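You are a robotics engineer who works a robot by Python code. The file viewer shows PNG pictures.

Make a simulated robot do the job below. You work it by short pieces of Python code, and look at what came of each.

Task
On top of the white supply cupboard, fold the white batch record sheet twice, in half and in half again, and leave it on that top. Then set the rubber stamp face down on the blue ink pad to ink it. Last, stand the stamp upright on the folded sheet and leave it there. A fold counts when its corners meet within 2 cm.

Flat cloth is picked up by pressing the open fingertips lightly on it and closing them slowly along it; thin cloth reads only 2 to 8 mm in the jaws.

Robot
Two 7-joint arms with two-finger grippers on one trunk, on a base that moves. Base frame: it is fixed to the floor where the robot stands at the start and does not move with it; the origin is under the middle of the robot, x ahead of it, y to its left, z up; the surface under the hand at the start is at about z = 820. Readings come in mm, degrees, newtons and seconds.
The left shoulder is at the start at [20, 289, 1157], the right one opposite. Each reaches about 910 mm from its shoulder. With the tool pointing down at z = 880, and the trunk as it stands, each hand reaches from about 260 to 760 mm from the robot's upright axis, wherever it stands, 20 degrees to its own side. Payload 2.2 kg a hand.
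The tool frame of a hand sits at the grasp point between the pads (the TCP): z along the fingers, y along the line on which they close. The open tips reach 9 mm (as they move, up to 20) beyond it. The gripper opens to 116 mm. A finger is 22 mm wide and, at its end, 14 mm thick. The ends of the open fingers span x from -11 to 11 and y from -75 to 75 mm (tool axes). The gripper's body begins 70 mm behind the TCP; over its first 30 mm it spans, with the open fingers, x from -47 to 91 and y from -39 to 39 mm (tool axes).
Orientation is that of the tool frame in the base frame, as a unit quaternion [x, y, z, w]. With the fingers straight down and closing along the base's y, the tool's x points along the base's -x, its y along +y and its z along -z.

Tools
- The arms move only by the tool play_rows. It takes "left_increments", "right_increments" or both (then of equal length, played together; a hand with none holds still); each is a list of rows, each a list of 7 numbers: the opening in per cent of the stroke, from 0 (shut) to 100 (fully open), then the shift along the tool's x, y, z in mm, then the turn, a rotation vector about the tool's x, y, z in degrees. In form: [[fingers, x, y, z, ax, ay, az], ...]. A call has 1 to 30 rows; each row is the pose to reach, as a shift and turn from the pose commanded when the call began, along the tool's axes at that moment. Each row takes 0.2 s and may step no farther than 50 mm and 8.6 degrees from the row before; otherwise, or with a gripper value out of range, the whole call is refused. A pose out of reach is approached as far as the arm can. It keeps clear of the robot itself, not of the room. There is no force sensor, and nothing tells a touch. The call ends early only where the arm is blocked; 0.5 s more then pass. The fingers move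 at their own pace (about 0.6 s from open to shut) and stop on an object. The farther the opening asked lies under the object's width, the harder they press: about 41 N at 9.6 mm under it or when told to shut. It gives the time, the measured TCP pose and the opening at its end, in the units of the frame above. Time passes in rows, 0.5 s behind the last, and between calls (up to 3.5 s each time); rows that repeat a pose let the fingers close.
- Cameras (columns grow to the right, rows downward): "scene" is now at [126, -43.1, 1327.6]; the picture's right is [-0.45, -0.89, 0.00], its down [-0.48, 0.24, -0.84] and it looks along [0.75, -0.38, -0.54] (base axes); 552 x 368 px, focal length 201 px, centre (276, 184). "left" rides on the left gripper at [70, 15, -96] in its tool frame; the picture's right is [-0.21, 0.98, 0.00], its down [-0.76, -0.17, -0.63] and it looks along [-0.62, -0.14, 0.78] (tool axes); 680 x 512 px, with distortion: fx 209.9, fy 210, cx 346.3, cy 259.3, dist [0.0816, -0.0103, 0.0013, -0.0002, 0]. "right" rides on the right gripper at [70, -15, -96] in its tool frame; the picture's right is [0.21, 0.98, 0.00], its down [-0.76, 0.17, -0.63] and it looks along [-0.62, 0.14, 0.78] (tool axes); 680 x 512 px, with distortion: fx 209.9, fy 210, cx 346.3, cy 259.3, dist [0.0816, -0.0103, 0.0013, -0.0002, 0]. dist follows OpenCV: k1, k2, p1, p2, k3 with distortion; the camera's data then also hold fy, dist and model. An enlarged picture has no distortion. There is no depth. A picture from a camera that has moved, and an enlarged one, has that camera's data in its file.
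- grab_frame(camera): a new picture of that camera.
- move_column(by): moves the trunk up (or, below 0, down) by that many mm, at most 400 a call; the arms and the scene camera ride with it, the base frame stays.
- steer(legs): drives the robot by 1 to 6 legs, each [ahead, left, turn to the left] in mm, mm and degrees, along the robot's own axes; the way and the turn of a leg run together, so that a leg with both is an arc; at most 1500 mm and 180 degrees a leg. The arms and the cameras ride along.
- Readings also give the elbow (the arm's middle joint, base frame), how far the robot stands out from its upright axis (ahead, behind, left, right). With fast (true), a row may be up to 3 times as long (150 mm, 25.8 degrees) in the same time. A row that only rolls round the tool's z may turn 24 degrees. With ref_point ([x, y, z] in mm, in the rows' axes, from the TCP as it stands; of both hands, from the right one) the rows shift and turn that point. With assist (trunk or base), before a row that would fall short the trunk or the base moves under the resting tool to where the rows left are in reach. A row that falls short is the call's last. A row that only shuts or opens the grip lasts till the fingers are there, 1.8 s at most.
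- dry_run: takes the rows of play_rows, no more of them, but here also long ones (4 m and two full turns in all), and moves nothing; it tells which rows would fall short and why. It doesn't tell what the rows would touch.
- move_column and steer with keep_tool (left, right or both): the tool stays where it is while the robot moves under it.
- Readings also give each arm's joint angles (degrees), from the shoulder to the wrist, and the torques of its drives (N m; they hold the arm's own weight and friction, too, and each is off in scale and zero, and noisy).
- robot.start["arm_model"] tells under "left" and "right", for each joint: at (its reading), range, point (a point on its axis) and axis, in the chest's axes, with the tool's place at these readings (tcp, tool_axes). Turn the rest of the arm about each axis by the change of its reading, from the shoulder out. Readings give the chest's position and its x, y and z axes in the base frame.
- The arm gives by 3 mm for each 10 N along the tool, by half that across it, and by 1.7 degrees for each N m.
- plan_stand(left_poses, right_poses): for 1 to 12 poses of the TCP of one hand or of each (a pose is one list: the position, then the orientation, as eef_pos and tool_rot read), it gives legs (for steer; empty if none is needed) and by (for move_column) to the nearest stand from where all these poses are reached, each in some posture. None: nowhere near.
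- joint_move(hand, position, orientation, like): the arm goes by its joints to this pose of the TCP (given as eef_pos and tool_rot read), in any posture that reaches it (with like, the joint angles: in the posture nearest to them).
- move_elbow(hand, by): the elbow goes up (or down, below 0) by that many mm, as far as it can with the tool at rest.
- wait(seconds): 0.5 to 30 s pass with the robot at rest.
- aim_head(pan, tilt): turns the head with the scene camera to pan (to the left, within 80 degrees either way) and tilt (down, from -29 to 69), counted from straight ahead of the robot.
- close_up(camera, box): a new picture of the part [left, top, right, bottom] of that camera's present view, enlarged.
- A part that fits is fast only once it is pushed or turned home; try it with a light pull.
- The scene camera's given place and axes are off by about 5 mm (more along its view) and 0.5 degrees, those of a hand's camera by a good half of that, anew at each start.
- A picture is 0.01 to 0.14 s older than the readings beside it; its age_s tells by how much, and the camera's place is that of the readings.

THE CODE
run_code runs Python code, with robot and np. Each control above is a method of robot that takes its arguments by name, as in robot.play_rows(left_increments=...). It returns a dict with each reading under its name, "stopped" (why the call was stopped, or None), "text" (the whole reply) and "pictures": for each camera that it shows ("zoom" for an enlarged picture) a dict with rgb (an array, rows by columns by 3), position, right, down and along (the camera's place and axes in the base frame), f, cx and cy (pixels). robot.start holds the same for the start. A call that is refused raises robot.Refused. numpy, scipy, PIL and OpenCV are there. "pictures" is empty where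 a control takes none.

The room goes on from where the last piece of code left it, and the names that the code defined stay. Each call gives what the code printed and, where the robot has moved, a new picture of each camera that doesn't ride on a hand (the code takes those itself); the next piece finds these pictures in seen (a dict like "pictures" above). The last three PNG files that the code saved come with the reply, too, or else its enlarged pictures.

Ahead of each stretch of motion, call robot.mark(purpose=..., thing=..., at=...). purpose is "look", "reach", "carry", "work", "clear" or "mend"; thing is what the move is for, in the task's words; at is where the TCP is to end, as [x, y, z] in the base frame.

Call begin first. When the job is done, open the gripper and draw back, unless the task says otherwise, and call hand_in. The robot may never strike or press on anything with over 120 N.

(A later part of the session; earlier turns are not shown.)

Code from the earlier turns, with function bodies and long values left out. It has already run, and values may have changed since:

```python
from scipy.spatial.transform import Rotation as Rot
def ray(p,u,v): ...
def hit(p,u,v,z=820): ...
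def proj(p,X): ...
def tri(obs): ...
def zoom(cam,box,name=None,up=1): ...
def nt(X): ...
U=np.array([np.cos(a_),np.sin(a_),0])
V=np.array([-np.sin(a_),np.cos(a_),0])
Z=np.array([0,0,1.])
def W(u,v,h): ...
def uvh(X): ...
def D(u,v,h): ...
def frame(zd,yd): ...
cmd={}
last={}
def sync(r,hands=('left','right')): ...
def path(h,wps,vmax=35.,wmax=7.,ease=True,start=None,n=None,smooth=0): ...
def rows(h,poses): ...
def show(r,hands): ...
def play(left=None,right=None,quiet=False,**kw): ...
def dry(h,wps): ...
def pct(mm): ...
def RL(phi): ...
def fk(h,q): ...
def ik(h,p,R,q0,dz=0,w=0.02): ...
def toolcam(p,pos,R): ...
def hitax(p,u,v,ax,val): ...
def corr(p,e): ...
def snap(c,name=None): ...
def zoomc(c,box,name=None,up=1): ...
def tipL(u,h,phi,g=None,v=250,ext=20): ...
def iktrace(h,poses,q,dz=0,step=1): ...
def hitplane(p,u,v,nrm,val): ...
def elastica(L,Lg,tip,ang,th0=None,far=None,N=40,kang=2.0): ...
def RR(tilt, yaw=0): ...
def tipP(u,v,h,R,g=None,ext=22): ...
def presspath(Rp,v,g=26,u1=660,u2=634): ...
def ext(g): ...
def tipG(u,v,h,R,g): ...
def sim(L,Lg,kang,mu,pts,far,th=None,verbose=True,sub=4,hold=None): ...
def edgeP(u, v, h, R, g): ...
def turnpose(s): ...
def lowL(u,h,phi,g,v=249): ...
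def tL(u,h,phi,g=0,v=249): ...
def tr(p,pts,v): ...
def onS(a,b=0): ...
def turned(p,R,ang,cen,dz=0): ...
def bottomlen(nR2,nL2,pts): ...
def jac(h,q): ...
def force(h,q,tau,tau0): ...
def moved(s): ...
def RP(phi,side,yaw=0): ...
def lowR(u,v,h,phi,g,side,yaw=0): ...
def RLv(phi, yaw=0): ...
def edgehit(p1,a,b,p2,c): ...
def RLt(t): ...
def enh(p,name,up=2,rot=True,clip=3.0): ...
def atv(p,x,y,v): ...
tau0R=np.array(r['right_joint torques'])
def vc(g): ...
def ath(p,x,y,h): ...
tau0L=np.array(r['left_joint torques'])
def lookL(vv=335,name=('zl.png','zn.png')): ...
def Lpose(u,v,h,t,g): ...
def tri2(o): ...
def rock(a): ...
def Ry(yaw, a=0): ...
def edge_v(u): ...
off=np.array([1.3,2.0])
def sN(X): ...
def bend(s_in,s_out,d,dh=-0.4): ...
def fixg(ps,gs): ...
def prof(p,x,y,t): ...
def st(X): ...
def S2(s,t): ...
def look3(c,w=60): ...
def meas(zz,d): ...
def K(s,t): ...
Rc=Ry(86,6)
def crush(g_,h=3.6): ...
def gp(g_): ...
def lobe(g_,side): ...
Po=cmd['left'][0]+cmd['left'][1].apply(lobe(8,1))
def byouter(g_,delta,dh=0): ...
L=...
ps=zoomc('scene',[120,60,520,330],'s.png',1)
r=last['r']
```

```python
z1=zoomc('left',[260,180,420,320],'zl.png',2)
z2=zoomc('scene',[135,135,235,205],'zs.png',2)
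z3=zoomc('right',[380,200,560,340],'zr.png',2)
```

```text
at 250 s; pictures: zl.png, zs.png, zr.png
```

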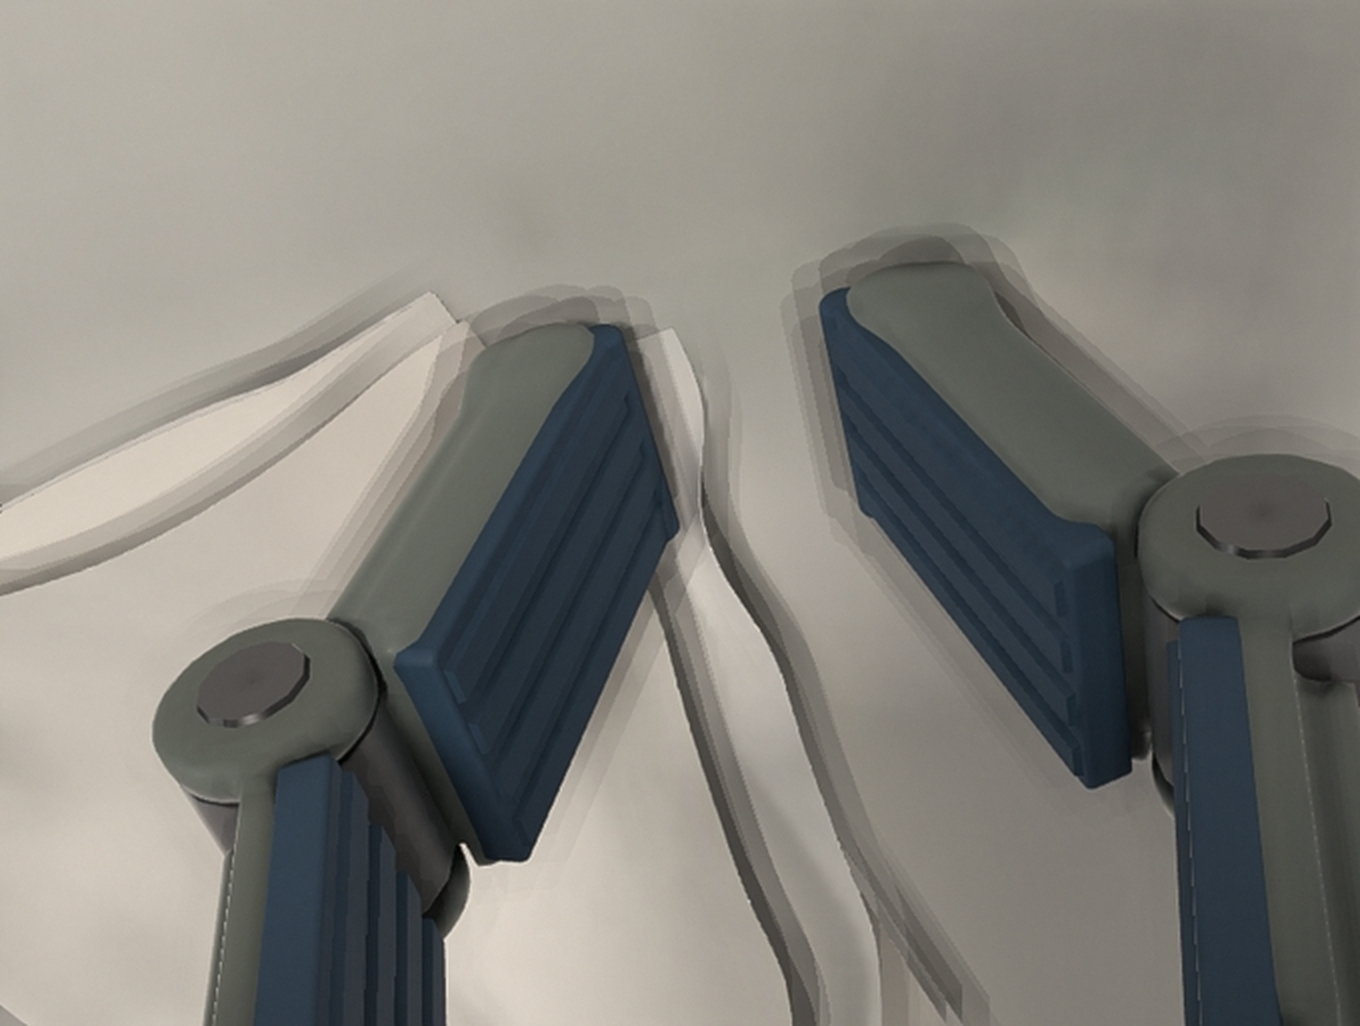

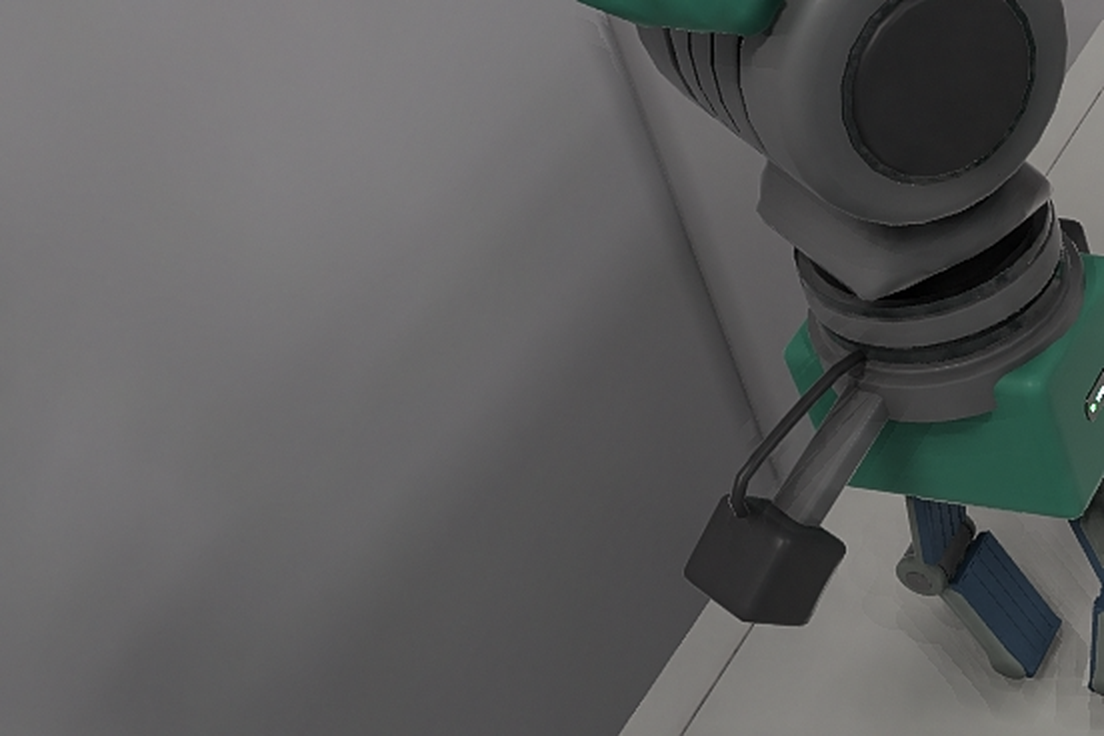

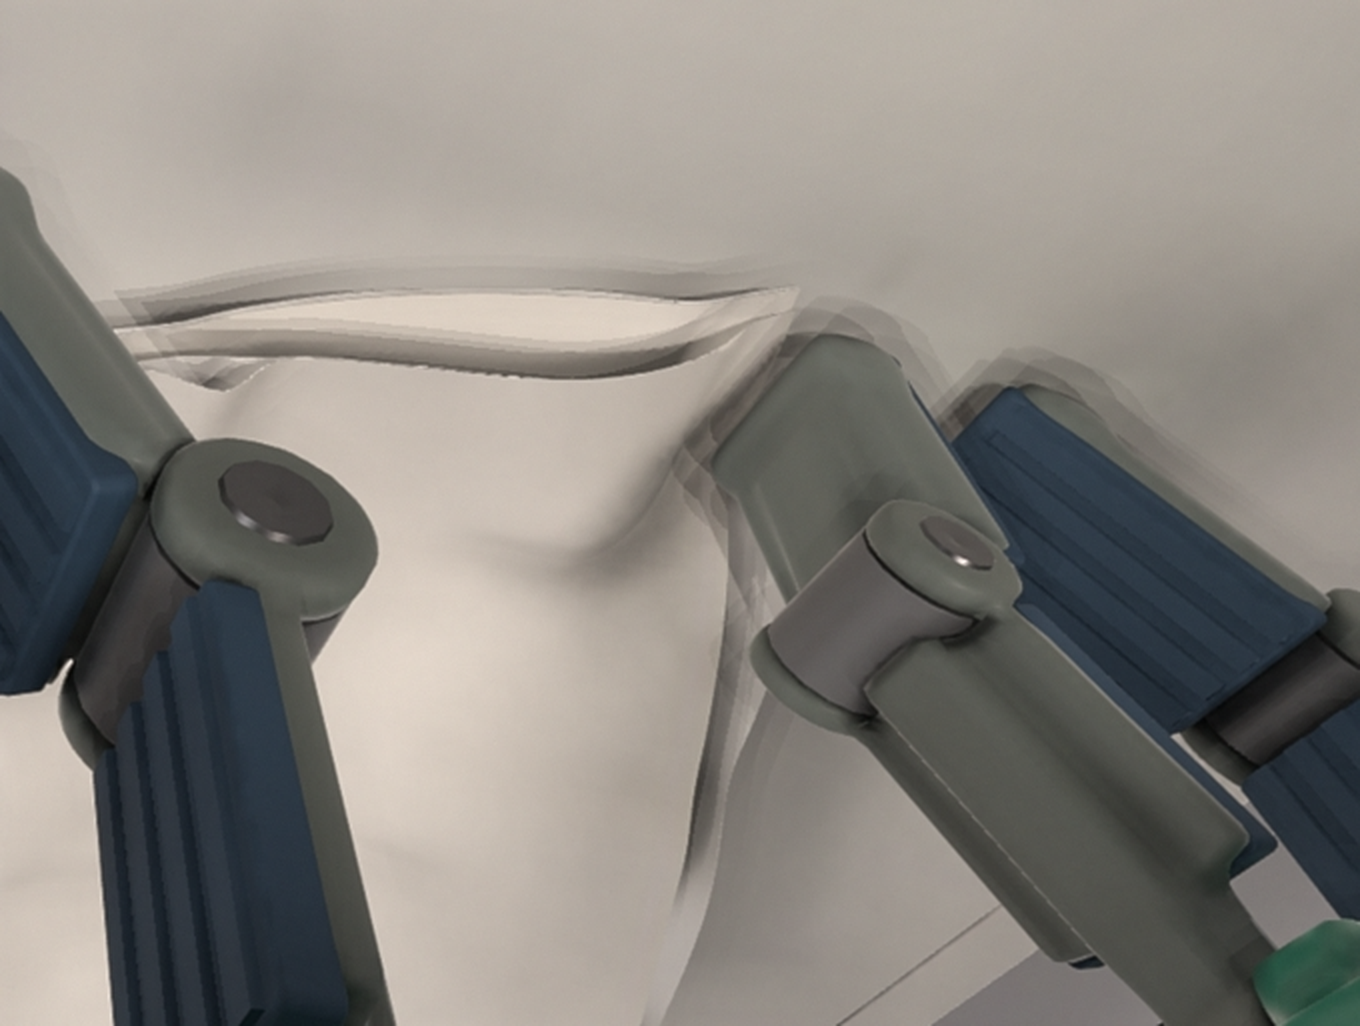

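```python
A1=ath(z1,432/2,292/2,3); A2=ath(z1,468/2,322/2,4); A3=ath(z1,672/2,328/2,5)
print(A1,A2,A3,np.linalg.norm(A1-A3),np.linalg.norm(A2-A3))
X,e_=tri([(z1,432/2,292/2),(z3,797/2,287/2)]);print(uvh(X),e_)
X,e_=tri([(z1,468/2,322/2),(z3,795/2,312/2)]);print(uvh(X),e_)
for q in [(0,508),(100,458),(200,410),(300,375),(380,325)]: print('L1 edge',ath(z1,q[0]/2,q[1]/2,3))
for q in [(703,400),(700,480),(745,600),(790,690),(835,830),(880,930)]: print('L3 edge',ath(z1,q[0]/2,q[1]/2,6))
for q in [(650,590),(700,730),(760,900),(790,1000)]: print('L4 edge',ath(z1,q[0]/2,q[1]/2,8))
print('pad', ath(z1,625/2,335/2,6), ath(z1,678/2,530/2,6))
```

```text
[570.6 266.9   3. ] [573.6 269.3   4. ] [577.9 286.7   5. ] 21.098409026220754 17.897618436262032
[571.7 266.    0.9] [0.1, 0.1]
[575.2 268.    1. ] [0.0, 0.0]
L1 edge [582.7 215.    3. ]
L1 edge [579.6 228.3   3. ]
L1 edge [576.9 240.7   3. ]
L1 edge [575.6 251.7   3. ]
L1 edge [572.6 261.1   3. ]
L3 edge [584.8 287.4   6. ]
L3 edge [593.1 284.7   6. ]
L3 edge [607.8 284.8   6. ]
L3 edge [620.4 285.9   6. ]
L3 edge [642.1 285.4   6. ]
L3 edge [660.2 286.4   6. ]
L4 edge [603.  276.9   8. ]
L4 edge [622.1 276.1   8. ]
L4 edge [649.8 274.8   8. ]
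L4 edge [669.  273.3   8. ]
pad [577.  282.8   6. ] [598.2 281.    6. ]
at 250 s; pictures: none, as the robot has not moved
```

```python
print(off, lobe(19,1), lobe(19,-1), lobe(13,1), lobe(0,1), tau0L, tau0R)
print(force('left',last['r']['left_joint angles'],last['r']['left_joint torques'],tau0L))
import os, glob
print(sorted(glob.glob('*.png'),key=os.path.getmtime)[-25:], os.getcwd())
```

```text
[1.3 2. ] [ 0.  15.8 15.5] [  0.  -15.8  15.5] [ 0.  12.3 14.9] [ 0.   5.5 12.8] [22.8 -1.8  3.8 -1.4  0.3  0.3 -0.3] [22.6  3.6  7.5 -3.  -0.   0.3  0.1]
[-2.8 -6.1  3. ]
['z.png', 'left.png', 'right.png', 'a.png', 'b.png', 'c.png', 'zl2.png', 'zr2.png', 'zd.png', 'zn.png', 'zc.png', 'l.png', 'r.png', 's.png', 'zl.png', 'zs.png', 'zr.png'] /workdir/runs/start0
at 250 s; pictures: none, as the robot has not moved
```

```python
def byinner(u,v,h,g_,a,yaw):
    R=Ry(yaw,a); return (W(u+off[0],v+off[1],h+4)-R.apply(lobe(g_,-1)),R,g_)
p0=cmd['left']
Lw=[(p0[0]+22*Z,p0[1],p0[2]), byinner(584,262,52,30,-12,97)]
Rr=Rot.from_rotvec(np.radians(18)*U)*RR(0,0)
print(Rr.apply([0,0,1])@V)
Rw=[tipG(565,85,65,Rr,4)]
PL=path('left',Lw,vmax=14,smooth=1); PR=path('right',Rw,n=len(PL))
print(len(PL))
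print(robot.dry_run(left_increments=rows('left',PL),right_increments=rows('right',PR))['text'])
```

```text
0.3090169943749474
6
every row is in reach
at 250 s; pictures: scene
```

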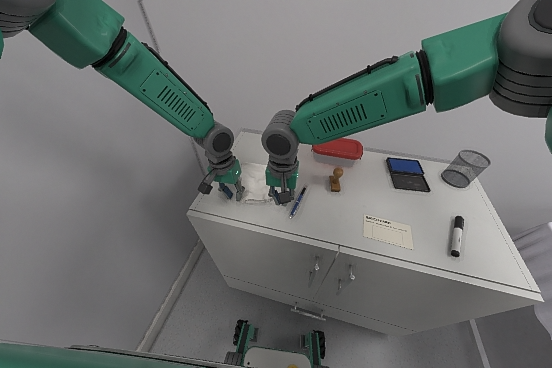

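```python
robot.mark(purpose='mend',thing='batch record sheet',at=[float(x) for x in PL[-1][0]])
r=play(left=PL,right=PR)
N1=np.array([np.cos(np.radians(100)),np.sin(np.radians(100))]); T1=np.array([np.cos(np.radians(10)),np.sin(np.radians(10))])
Nw=D(*N1,0); Tw=D(*T1,0)
zz=look3(np.array([572.,268.]))
```

```text
left uvh [582.4 280.2  73.9] err [-0.7 -2.  -2.6] rot err 0.3 gap 33.7 elbow nt [ 382.5  340.3 1373.8] q [129.1, -10.1, 16.0, 99.7, -29.8, -36.6, 45.8] tau [24.12, 2.96, -1.34, -6.46, -0.09, -0.11, -0.36]
right uvh [564.  81.  83.] err [-1.   1.4  1.3] rot err 0.3 gap 3.4 elbow nt [ 513.3 -226.7 1275.9] q [109.4, 16.0, 54.5, 104.8, -74.7, -39.6, 81.7] tau [22.21, 1.85, 8.63, -2.76, 0.06, 0.54, 0.02]
chest [130.2, 26.8, 1171.8] stopped None
at 252 s; pictures: scene, zl.png, zs.png, zr.png
```

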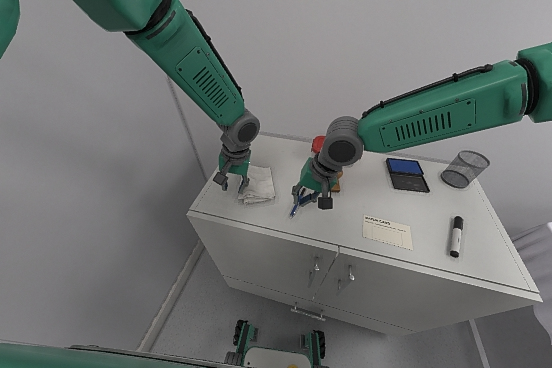

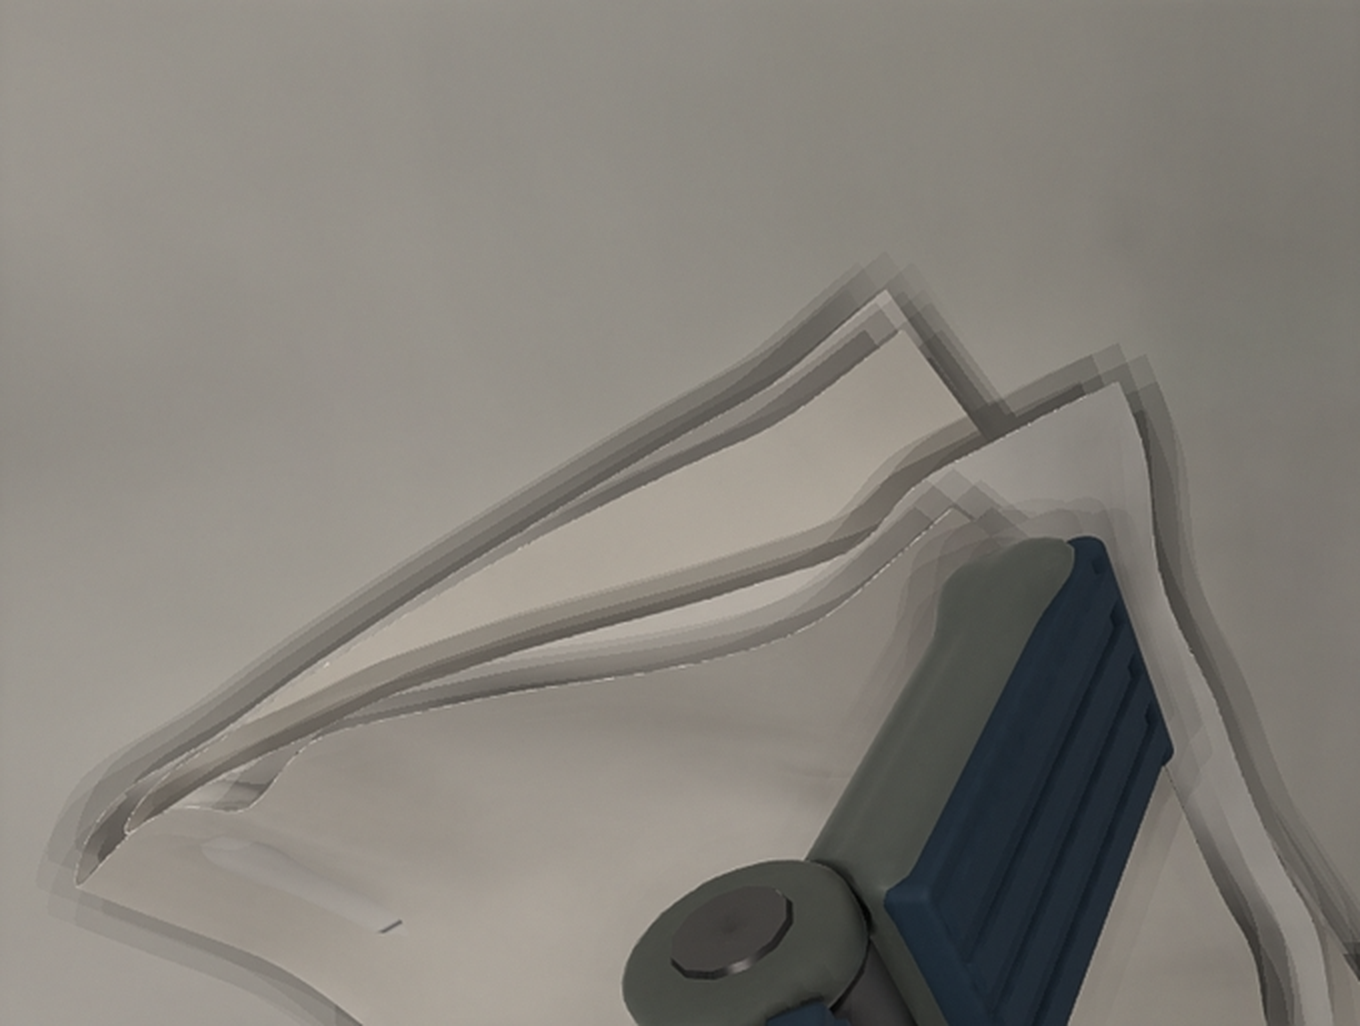

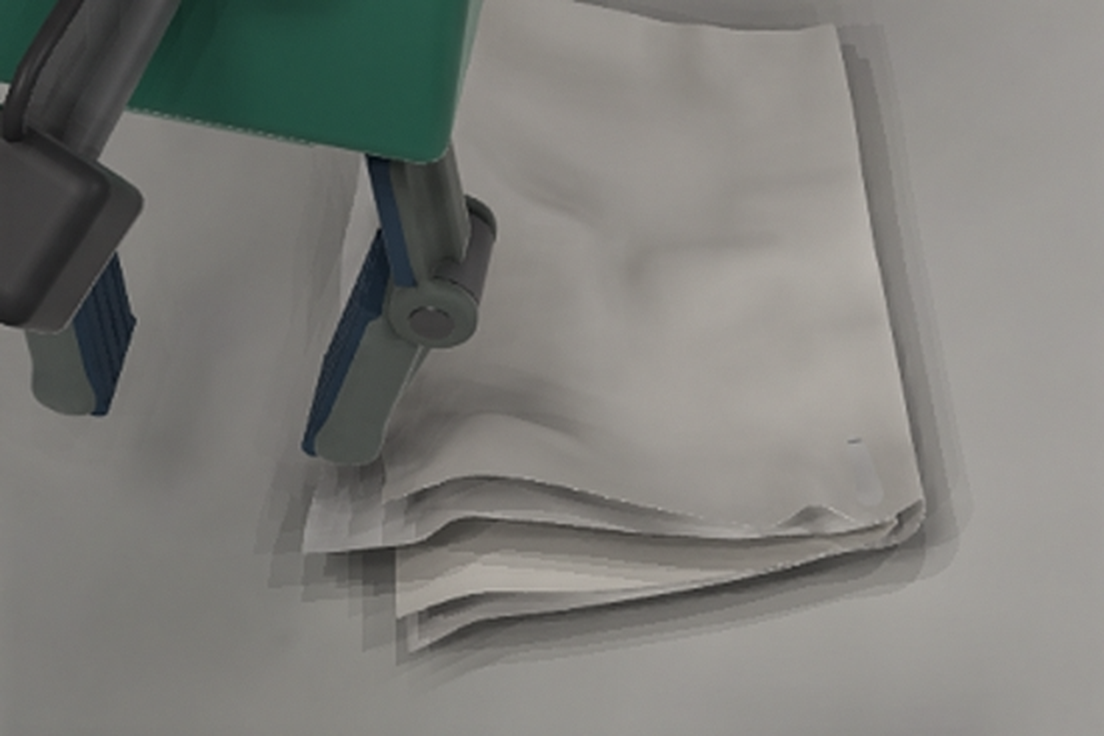

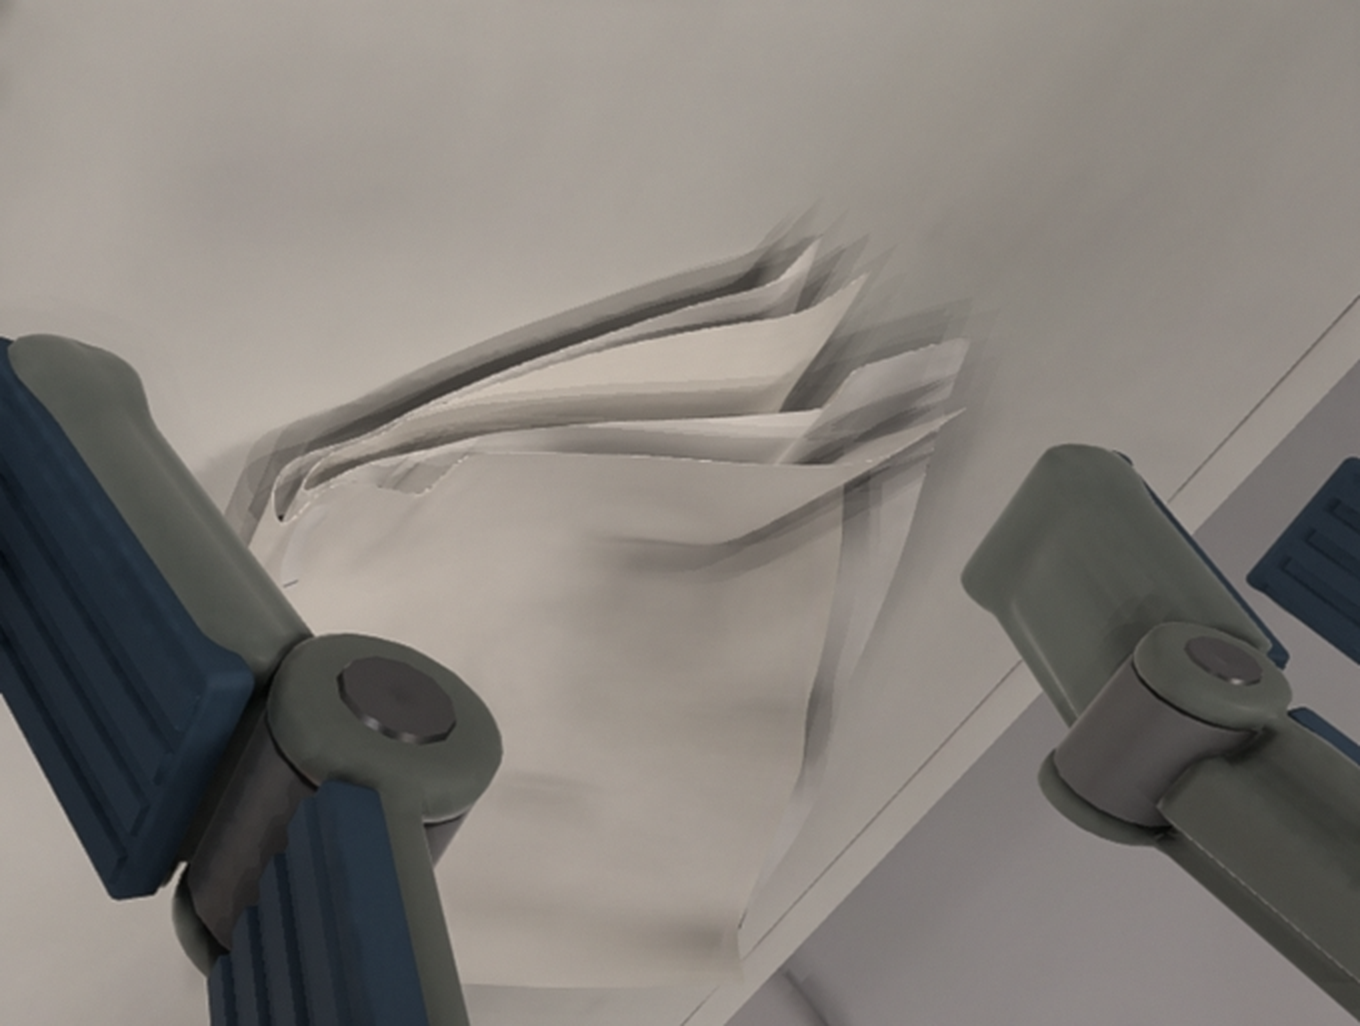

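```python
M=meas(zz,dict(L1=[(885,290),(411,651),(818,238)],L2=[(902,329),(397,616),(866,275)],L3=[(1119,382),(303,552),(967,338)],L4=[(951,509),(386,503),(965,408)],
  k3=[(925,477),(425,543),(853,370)],c3=[(862,545),(462,519),(818,410)],nose=[(80,882),(922,500),(284,521)]))
# profile of near edges by epipolar matching between left and scene zooms
def match(pa,qa,pb,poly):
    best=None
    poly=np.array(poly,float)
    for a,b in zip(poly,poly[1:]):
        for f in np.linspace(0,1,15):
            q=a+(b-a)*f; X,e_=tri([(pa,qa[0]/2,qa[1]/2),(pb,q[0]/2,q[1]/2)])
            if best is None or sum(e_)<best[0]: best=(sum(e_),X)
    return best
O3=M['L1']
def rel(X): d=X-O3; return np.round([d@Nw,d@Tw,uvh(X)[2]],1)
```

```text
L1 [569.5 252.6   1.4] rel s,t,h [0. 0. 0.] d 0.0
L2 [570.3 254.1  10.8] rel s,t,h [1.4 1.  9.4] d 9.6
L3 [576.2 273.2  17.8] rel s,t,h [19.2 10.1 16.5] d 27.2
L4 [577.8 256.   34.6] rel s,t,h [ 1.9  8.8 33.2] d 34.4
k3 [581.9 252.6  18.6] rel s,t,h [-2.2 12.2 17.2] d 21.2
c3 [586.3 245.8  22.1] rel s,t,h [-9.6 15.3 20.7] d 27.5
nose [607.3 163.2  20.9] rel s,t,h [-94.6  21.7  19.6] d 99.0
{'L1L2': 9.6, 'L1L3': 27.2, 'L1L4': 34.4, 'L2L3': 21.2, 'L2L4': 25.0, 'L3L4': 24.0}
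at 252 s; pictures: none, as the robot has not moved
```

```python
YAW=96
N1=np.array([np.cos(np.radians(YAW)),np.sin(np.radians(YAW))]); T1=np.array([np.cos(np.radians(YAW-90)),np.sin(np.radians(YAW-90))])
Nw=D(*N1,0); Tw=D(*T1,0)
O=uvh(M['L1'])[:2]
pin=O-11*N1+19*T1; print(pin)
P1=path('left',[byinner(*pin,48,12.5,3,YAW)],vmax=12,wmax=5)
P2=path('left',[byinner(*pin,3.0,12.5,3,YAW)],vmax=8,start=P1[-1])
PL=P1+P2+[P2[-1]]
print(len(PL),robot.dry_run(left_increments=rows('left',PL))['text'])
robot.mark(purpose='mend',thing='batch record sheet',at=[float(x) for x in PL[-1][0]])
r=play(left=PL)
print(force('left',r['left_joint angles'],r['left_joint torques'],tau0L))
z1=zoomc('left',[280,180,400,290],'zl.png',2)
ps=snap('scene'); a=proj(ps,W(*pin,15))
z2=zoomc('scene',[int(a[0])-24,int(a[1])-22,int(a[0])+36,int(a[1])+18],'zs.png',2)
```

```text
[589.6 243.6]
14 every row is in reach
left uvh [588.7 257.7  23.7] err [-0.8 -0.6  2.6] rot err 0.3 gap 13.3 elbow nt [ 401.7  393.2 1336.3] q [121.2, -1.9, 18.7, 98.8, -29.0, -25.5, 39.8] tau [19.43, 1.5, -0.52, -4.1, -0.12, 0.28, -0.27]
chest [128.8, 26.6, 1172.2] stopped None
[-5.3 -6.3  8.2]
at 255 s; pictures: scene, zl.png, zs.png
```

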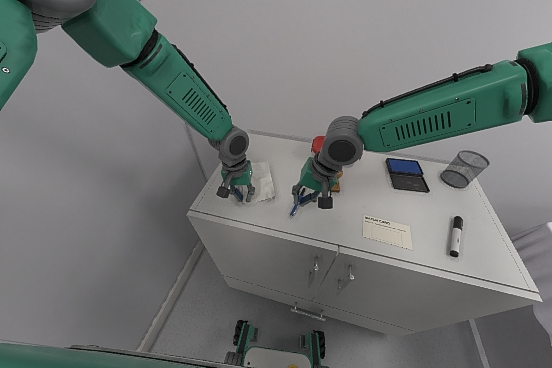

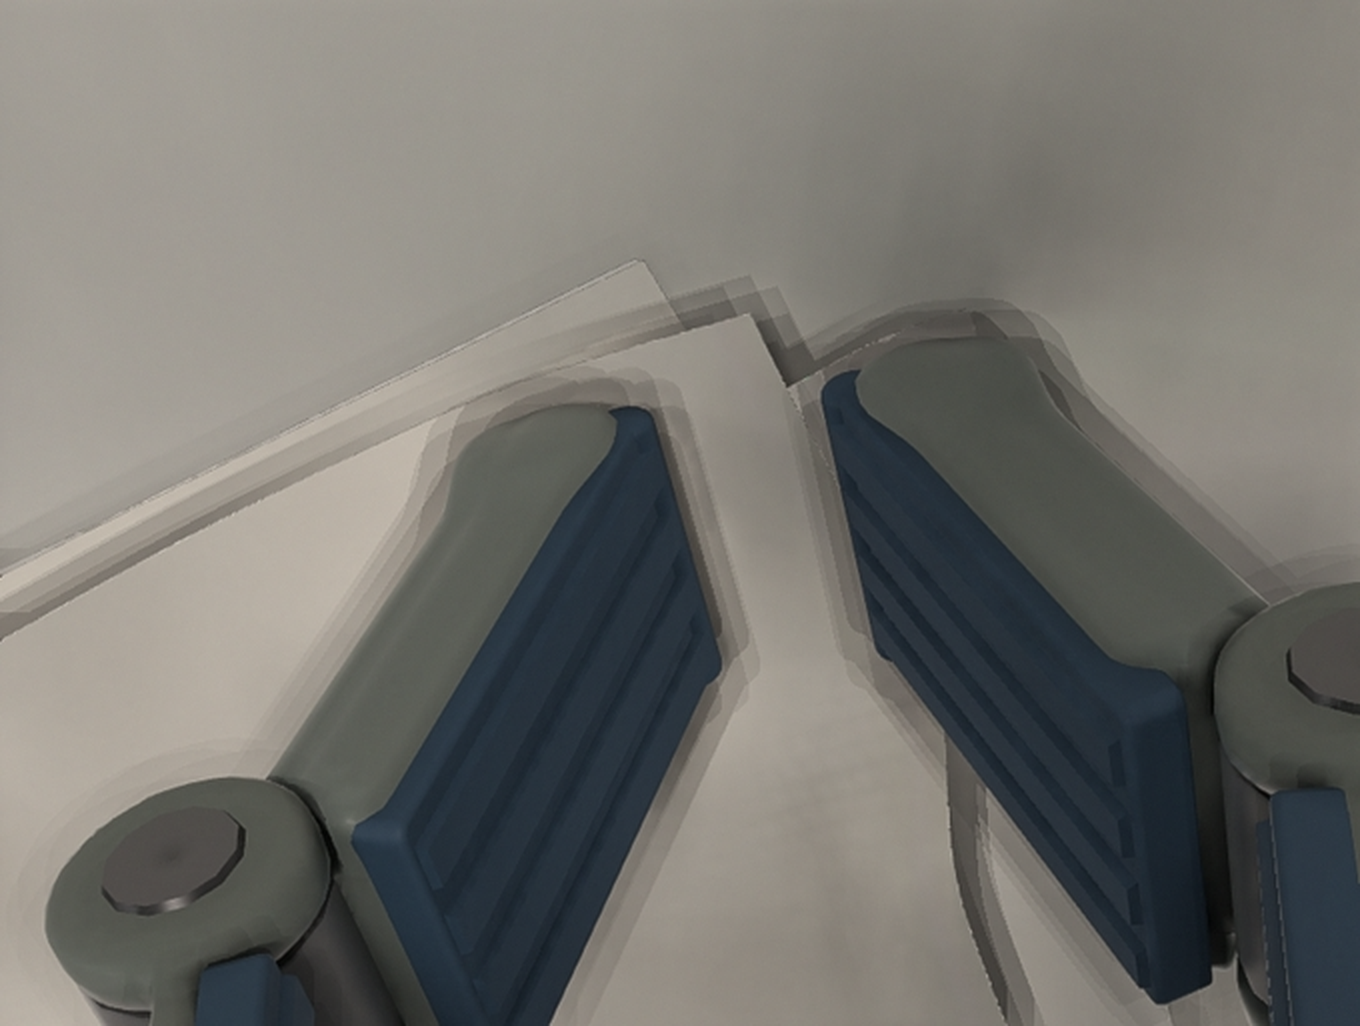

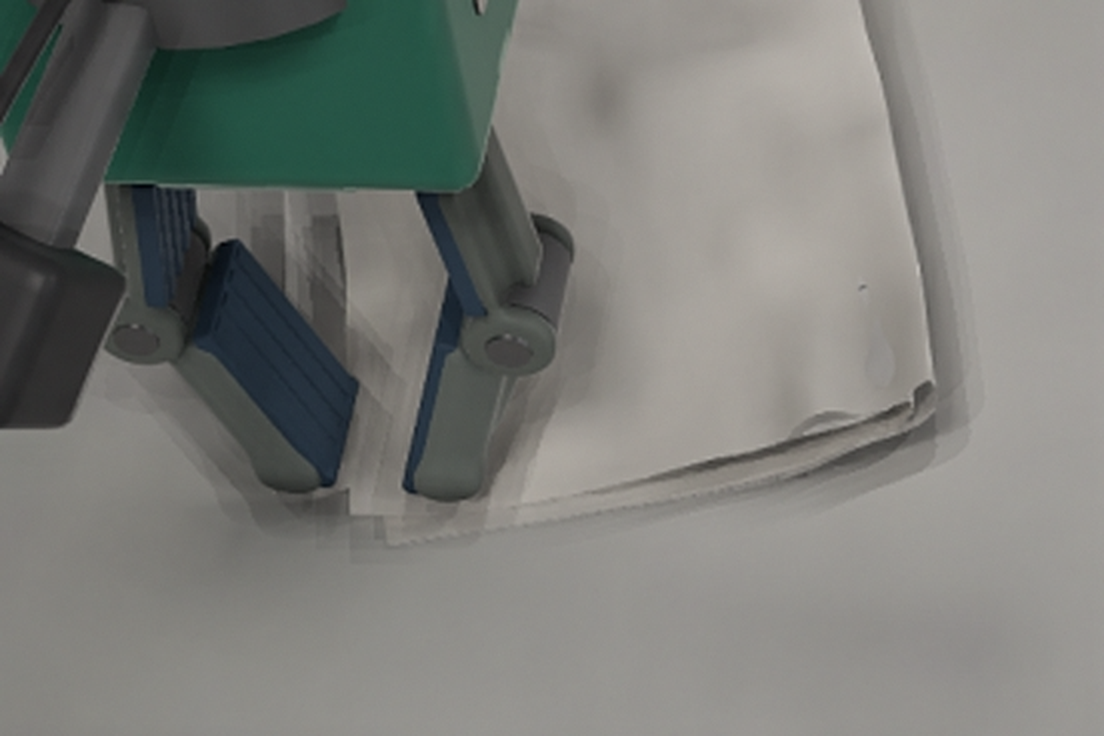

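```python
def st(A,O_): d=np.array(A[:2])-O_[:2]; return np.round([d@N1,d@T1,A[2]],1)
A1=ath(z1,642/2,260/2,2.5)
print(A1)
for n,q,h in [('L4',(750,314),6),('L4edge',(830,470),6),('L4edge far',(945,740),7),('L3 near edge',(800,382),4),('L3 near',(895,335),3),('L3 tip?',(960,315),3),('inner toe near',(648,412),7),('inner toe far',(720,665),7),('outer toe near',(824,390),6),('outer toe far',(880,655),6),('outer back',(1020,345),6)]:
    print(n,st(ath(z1,q[0]/2,q[1]/2,h),A1))
zb=zoomc('left',[335,195,385,245],'zb.png',2)
enh(zb,'zb.png')
```

```text
[570.4 251.8   2.5]
L4 [6.6 3.3 6. ]
L4edge [ 9.5 15.6  6. ]
L4edge far [13.8 39.6  7. ]
L3 near edge [8.6 9.8 4. ]
L3 near [15.2  8.   3. ]
L3 tip? [19.6  7.4  3. ]
inner toe near [-1.3  8.5  7. ]
inner toe far [-1.1 29.9  7. ]
outer toe near [10.3  9.5  6. ]
outer toe far [10.3 31.7  6. ]
outer back [23.2  8.6  6. ]
at 255 s; pictures: zb.png
```

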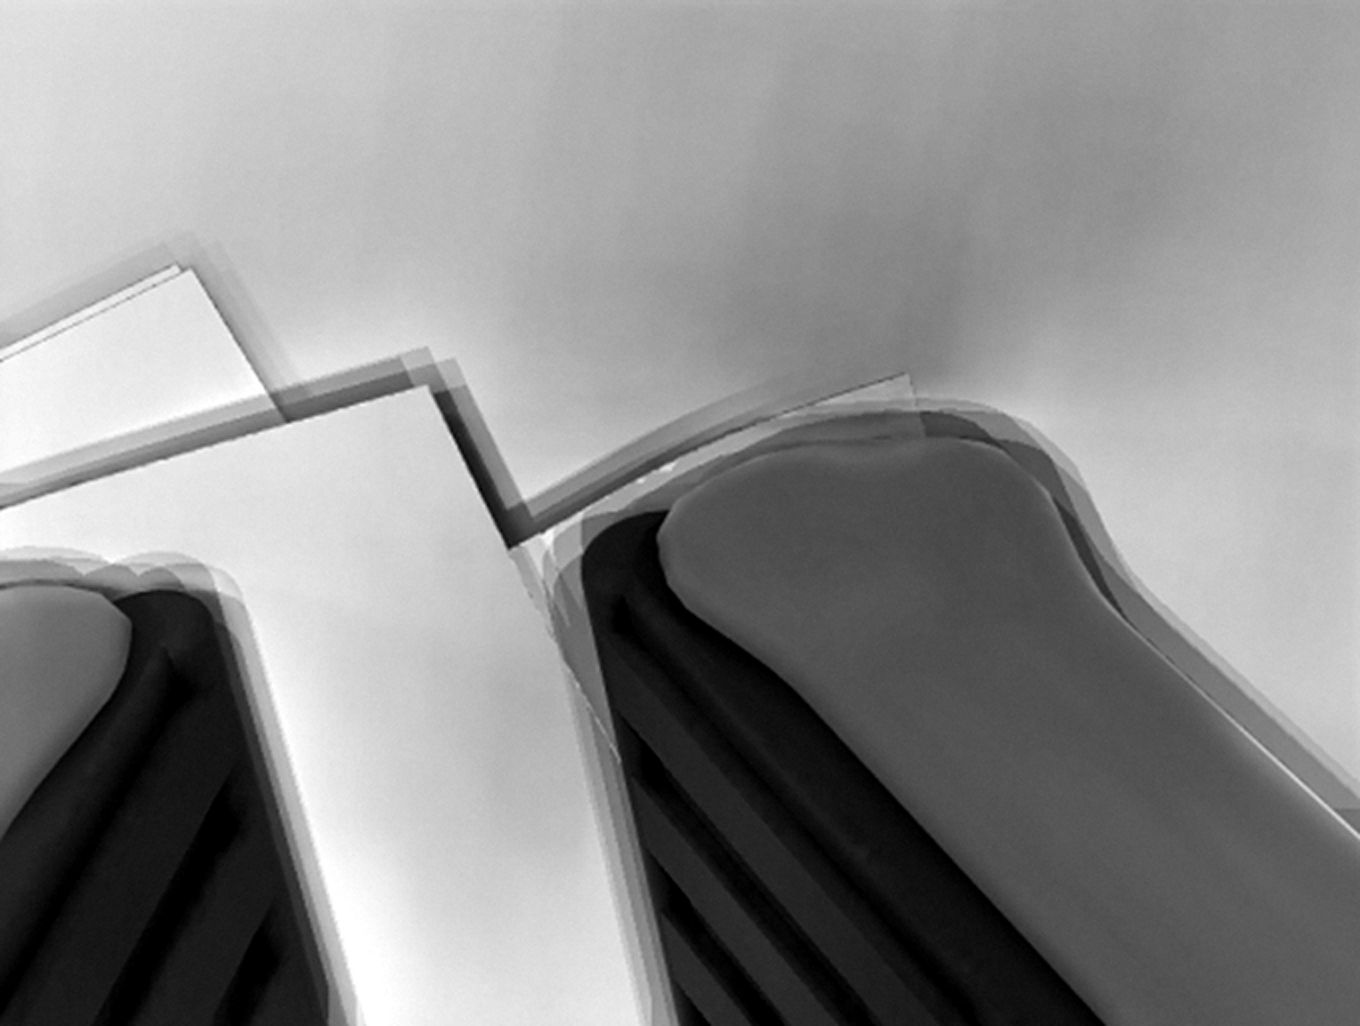

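```python
print('L3 tip',st(ath(zb,908/2,373/2,2.5),A1))
PL=[byinner(*pin,3.0,8,3,YAW)]*2
r=play(left=PL)
print(force('left',r['left_joint angles'],r['left_joint torques'],tau0L))
z1=zoomc('left',[280,180,400,290],'zl.png',2)
zb=zoomc('left',[325,195,385,250],'zb.png',2); enh(zb,'zb.png')
ps=snap('scene'); a=proj(ps,W(*pin,15))
z2=zoomc('scene',[int(a[0])-24,int(a[1])-22,int(a[0])+36,int(a[1])+18],'zs.png',2)
```

```text
L3 tip [20.3  7.2  2.5]
left uvh [590.3 254.9  23.5] err [ 0.5 -0.8  2.8] rot err 0.1 gap 4.0 elbow nt [ 404.   397.1 1333.6] q [121.0, -2.0, 19.0, 98.4, -29.0, -25.8, 39.6] tau [19.63, 1.14, 0.31, -3.08, 0.05, 0.25, -0.37]
chest [128.9, 26.8, 1172.1] stopped None
[-3.7 -4.8  7.2]
at 257 s; pictures: scene, zl.png, zb.png, zs.png
```

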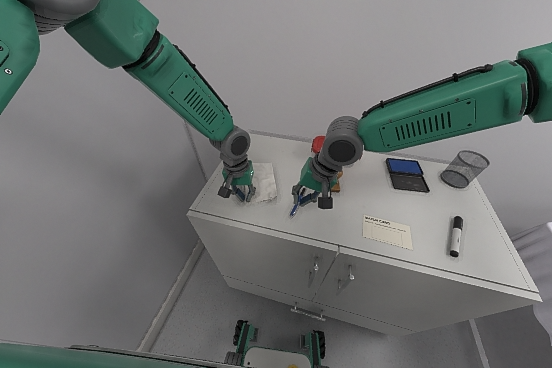

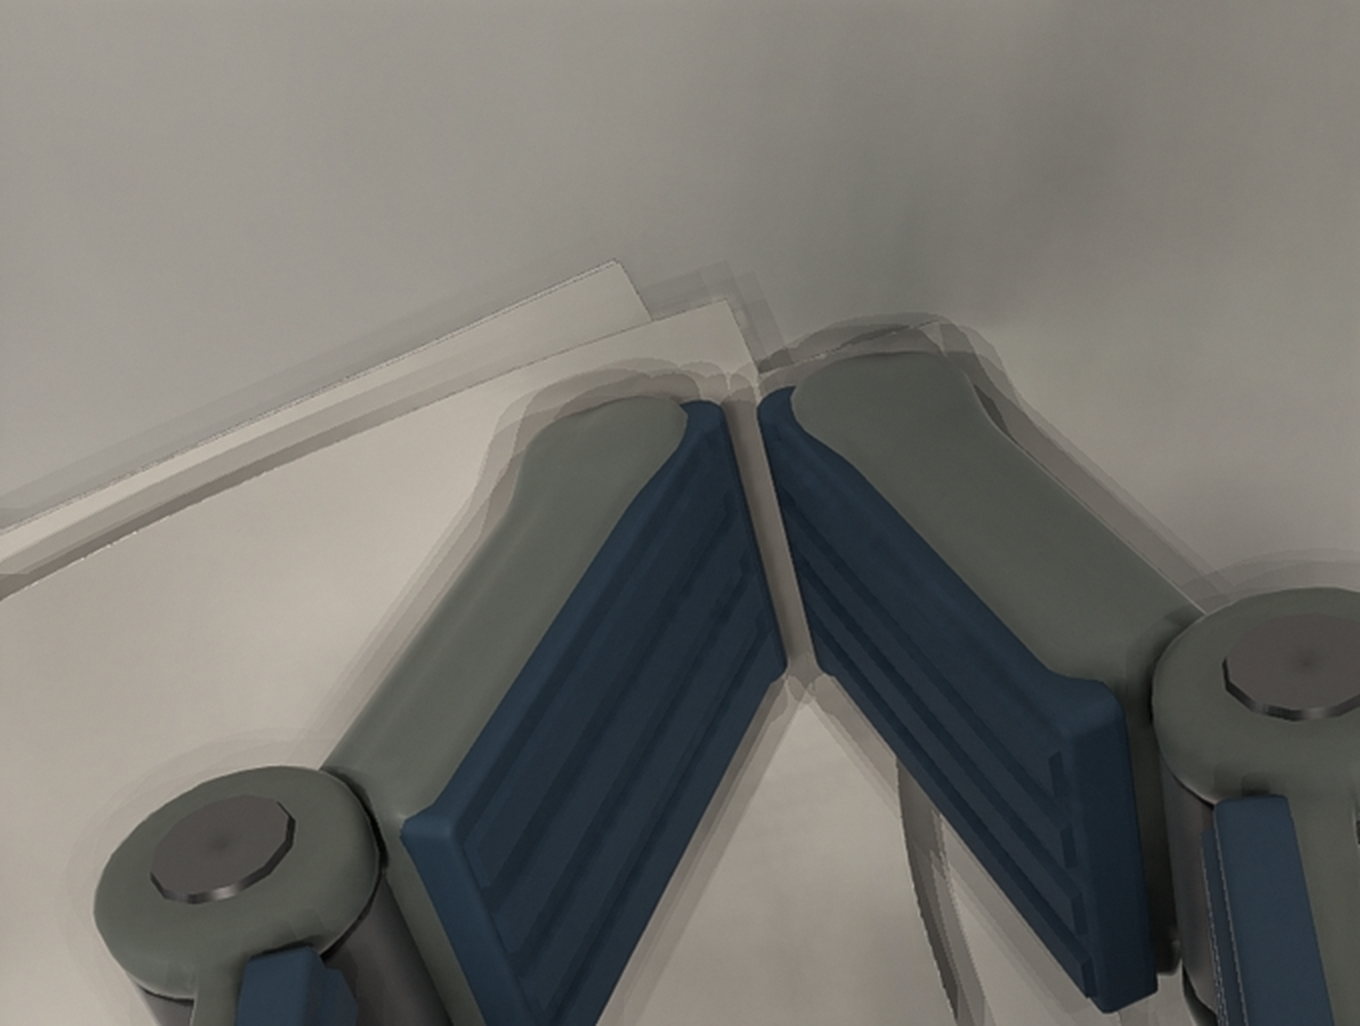

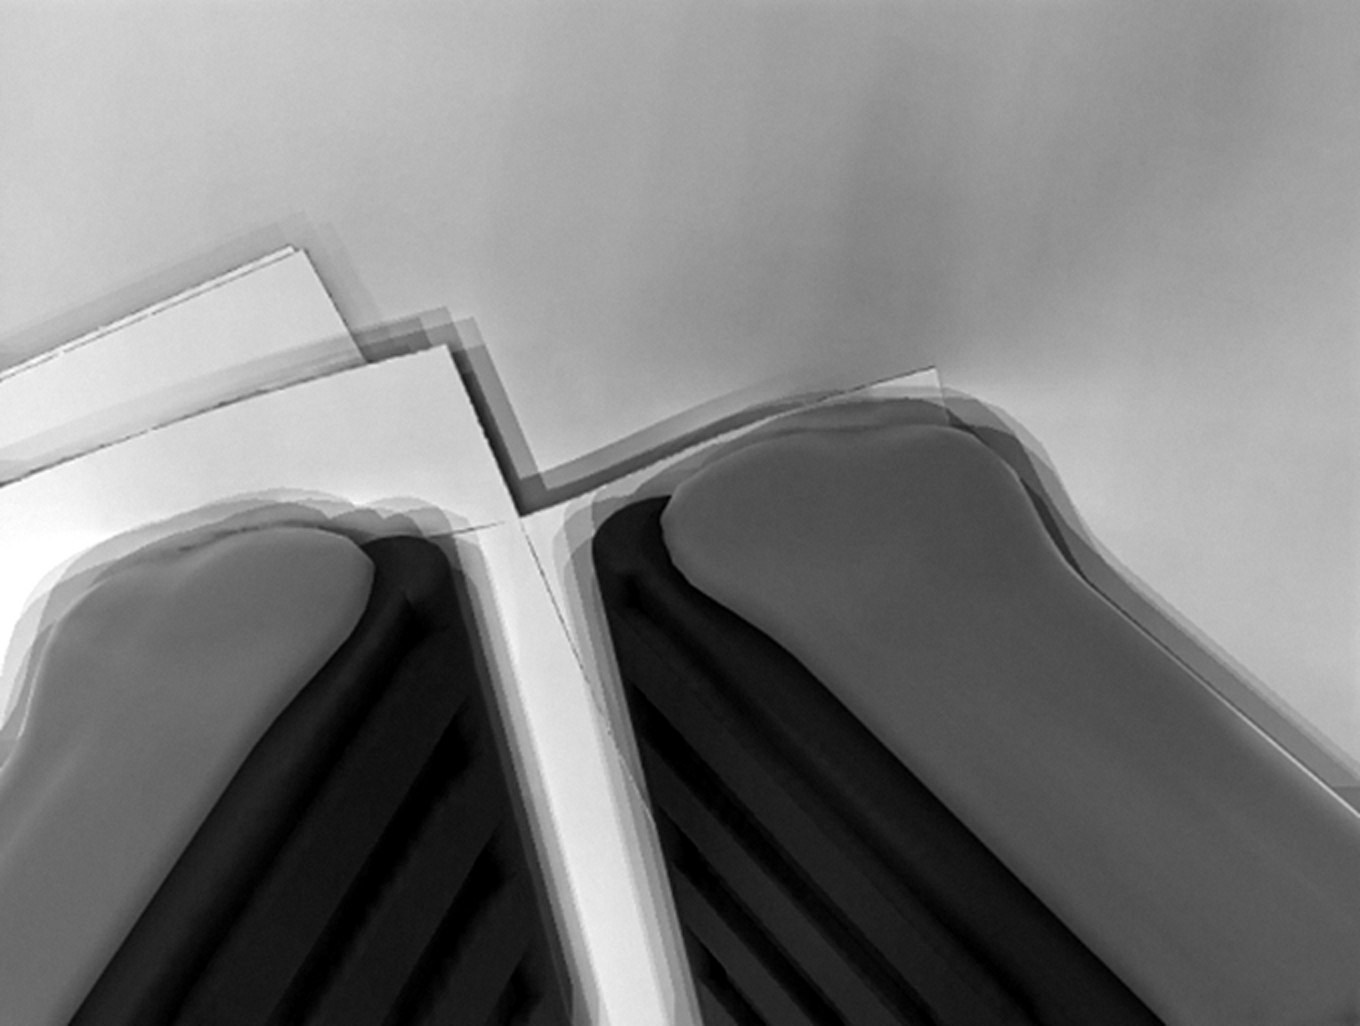

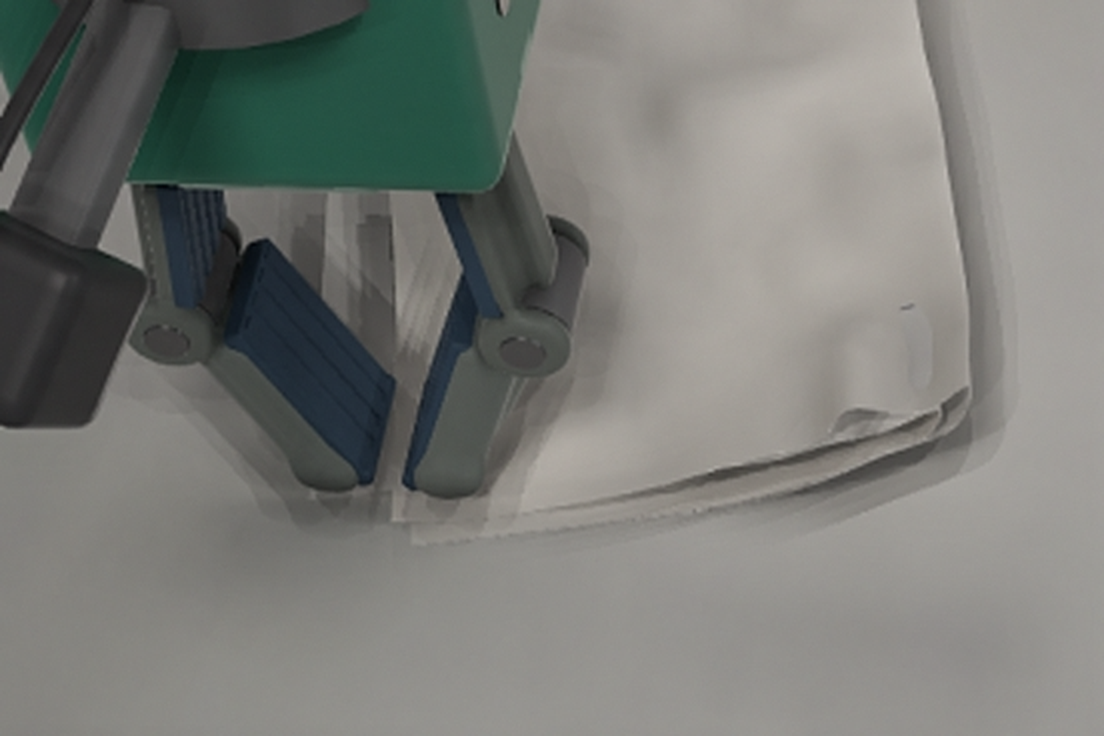

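```python
B1=ath(zb,292/2,245/2,2.3); print(B1, st(B1,A1))
for n,q,h in [('L2',(303,250),3),('L4',(447,345),6),('L3',(934,366),2.5)]: print(n,st(ath(zb,q[0]/2,q[1]/2,h),B1))
z3=zoomc('right',[380,190,540,330],'zr.png',2)
zc=zoomc('scene',[int(a[0])-12,int(a[1])-2,int(a[0])+36,int(a[1])+16],'zc.png',2); enh(zc,'zc.png')
```

```text
[570.7 247.6   2.3] [-4.3 -0.1  2.3]
L2 [ 0.5 -0.1  3. ]
L4 [4.8 2.5 6. ]
L3 [19.4  7.9  2.5]
at 257 s; pictures: zr.png, zc.png
```

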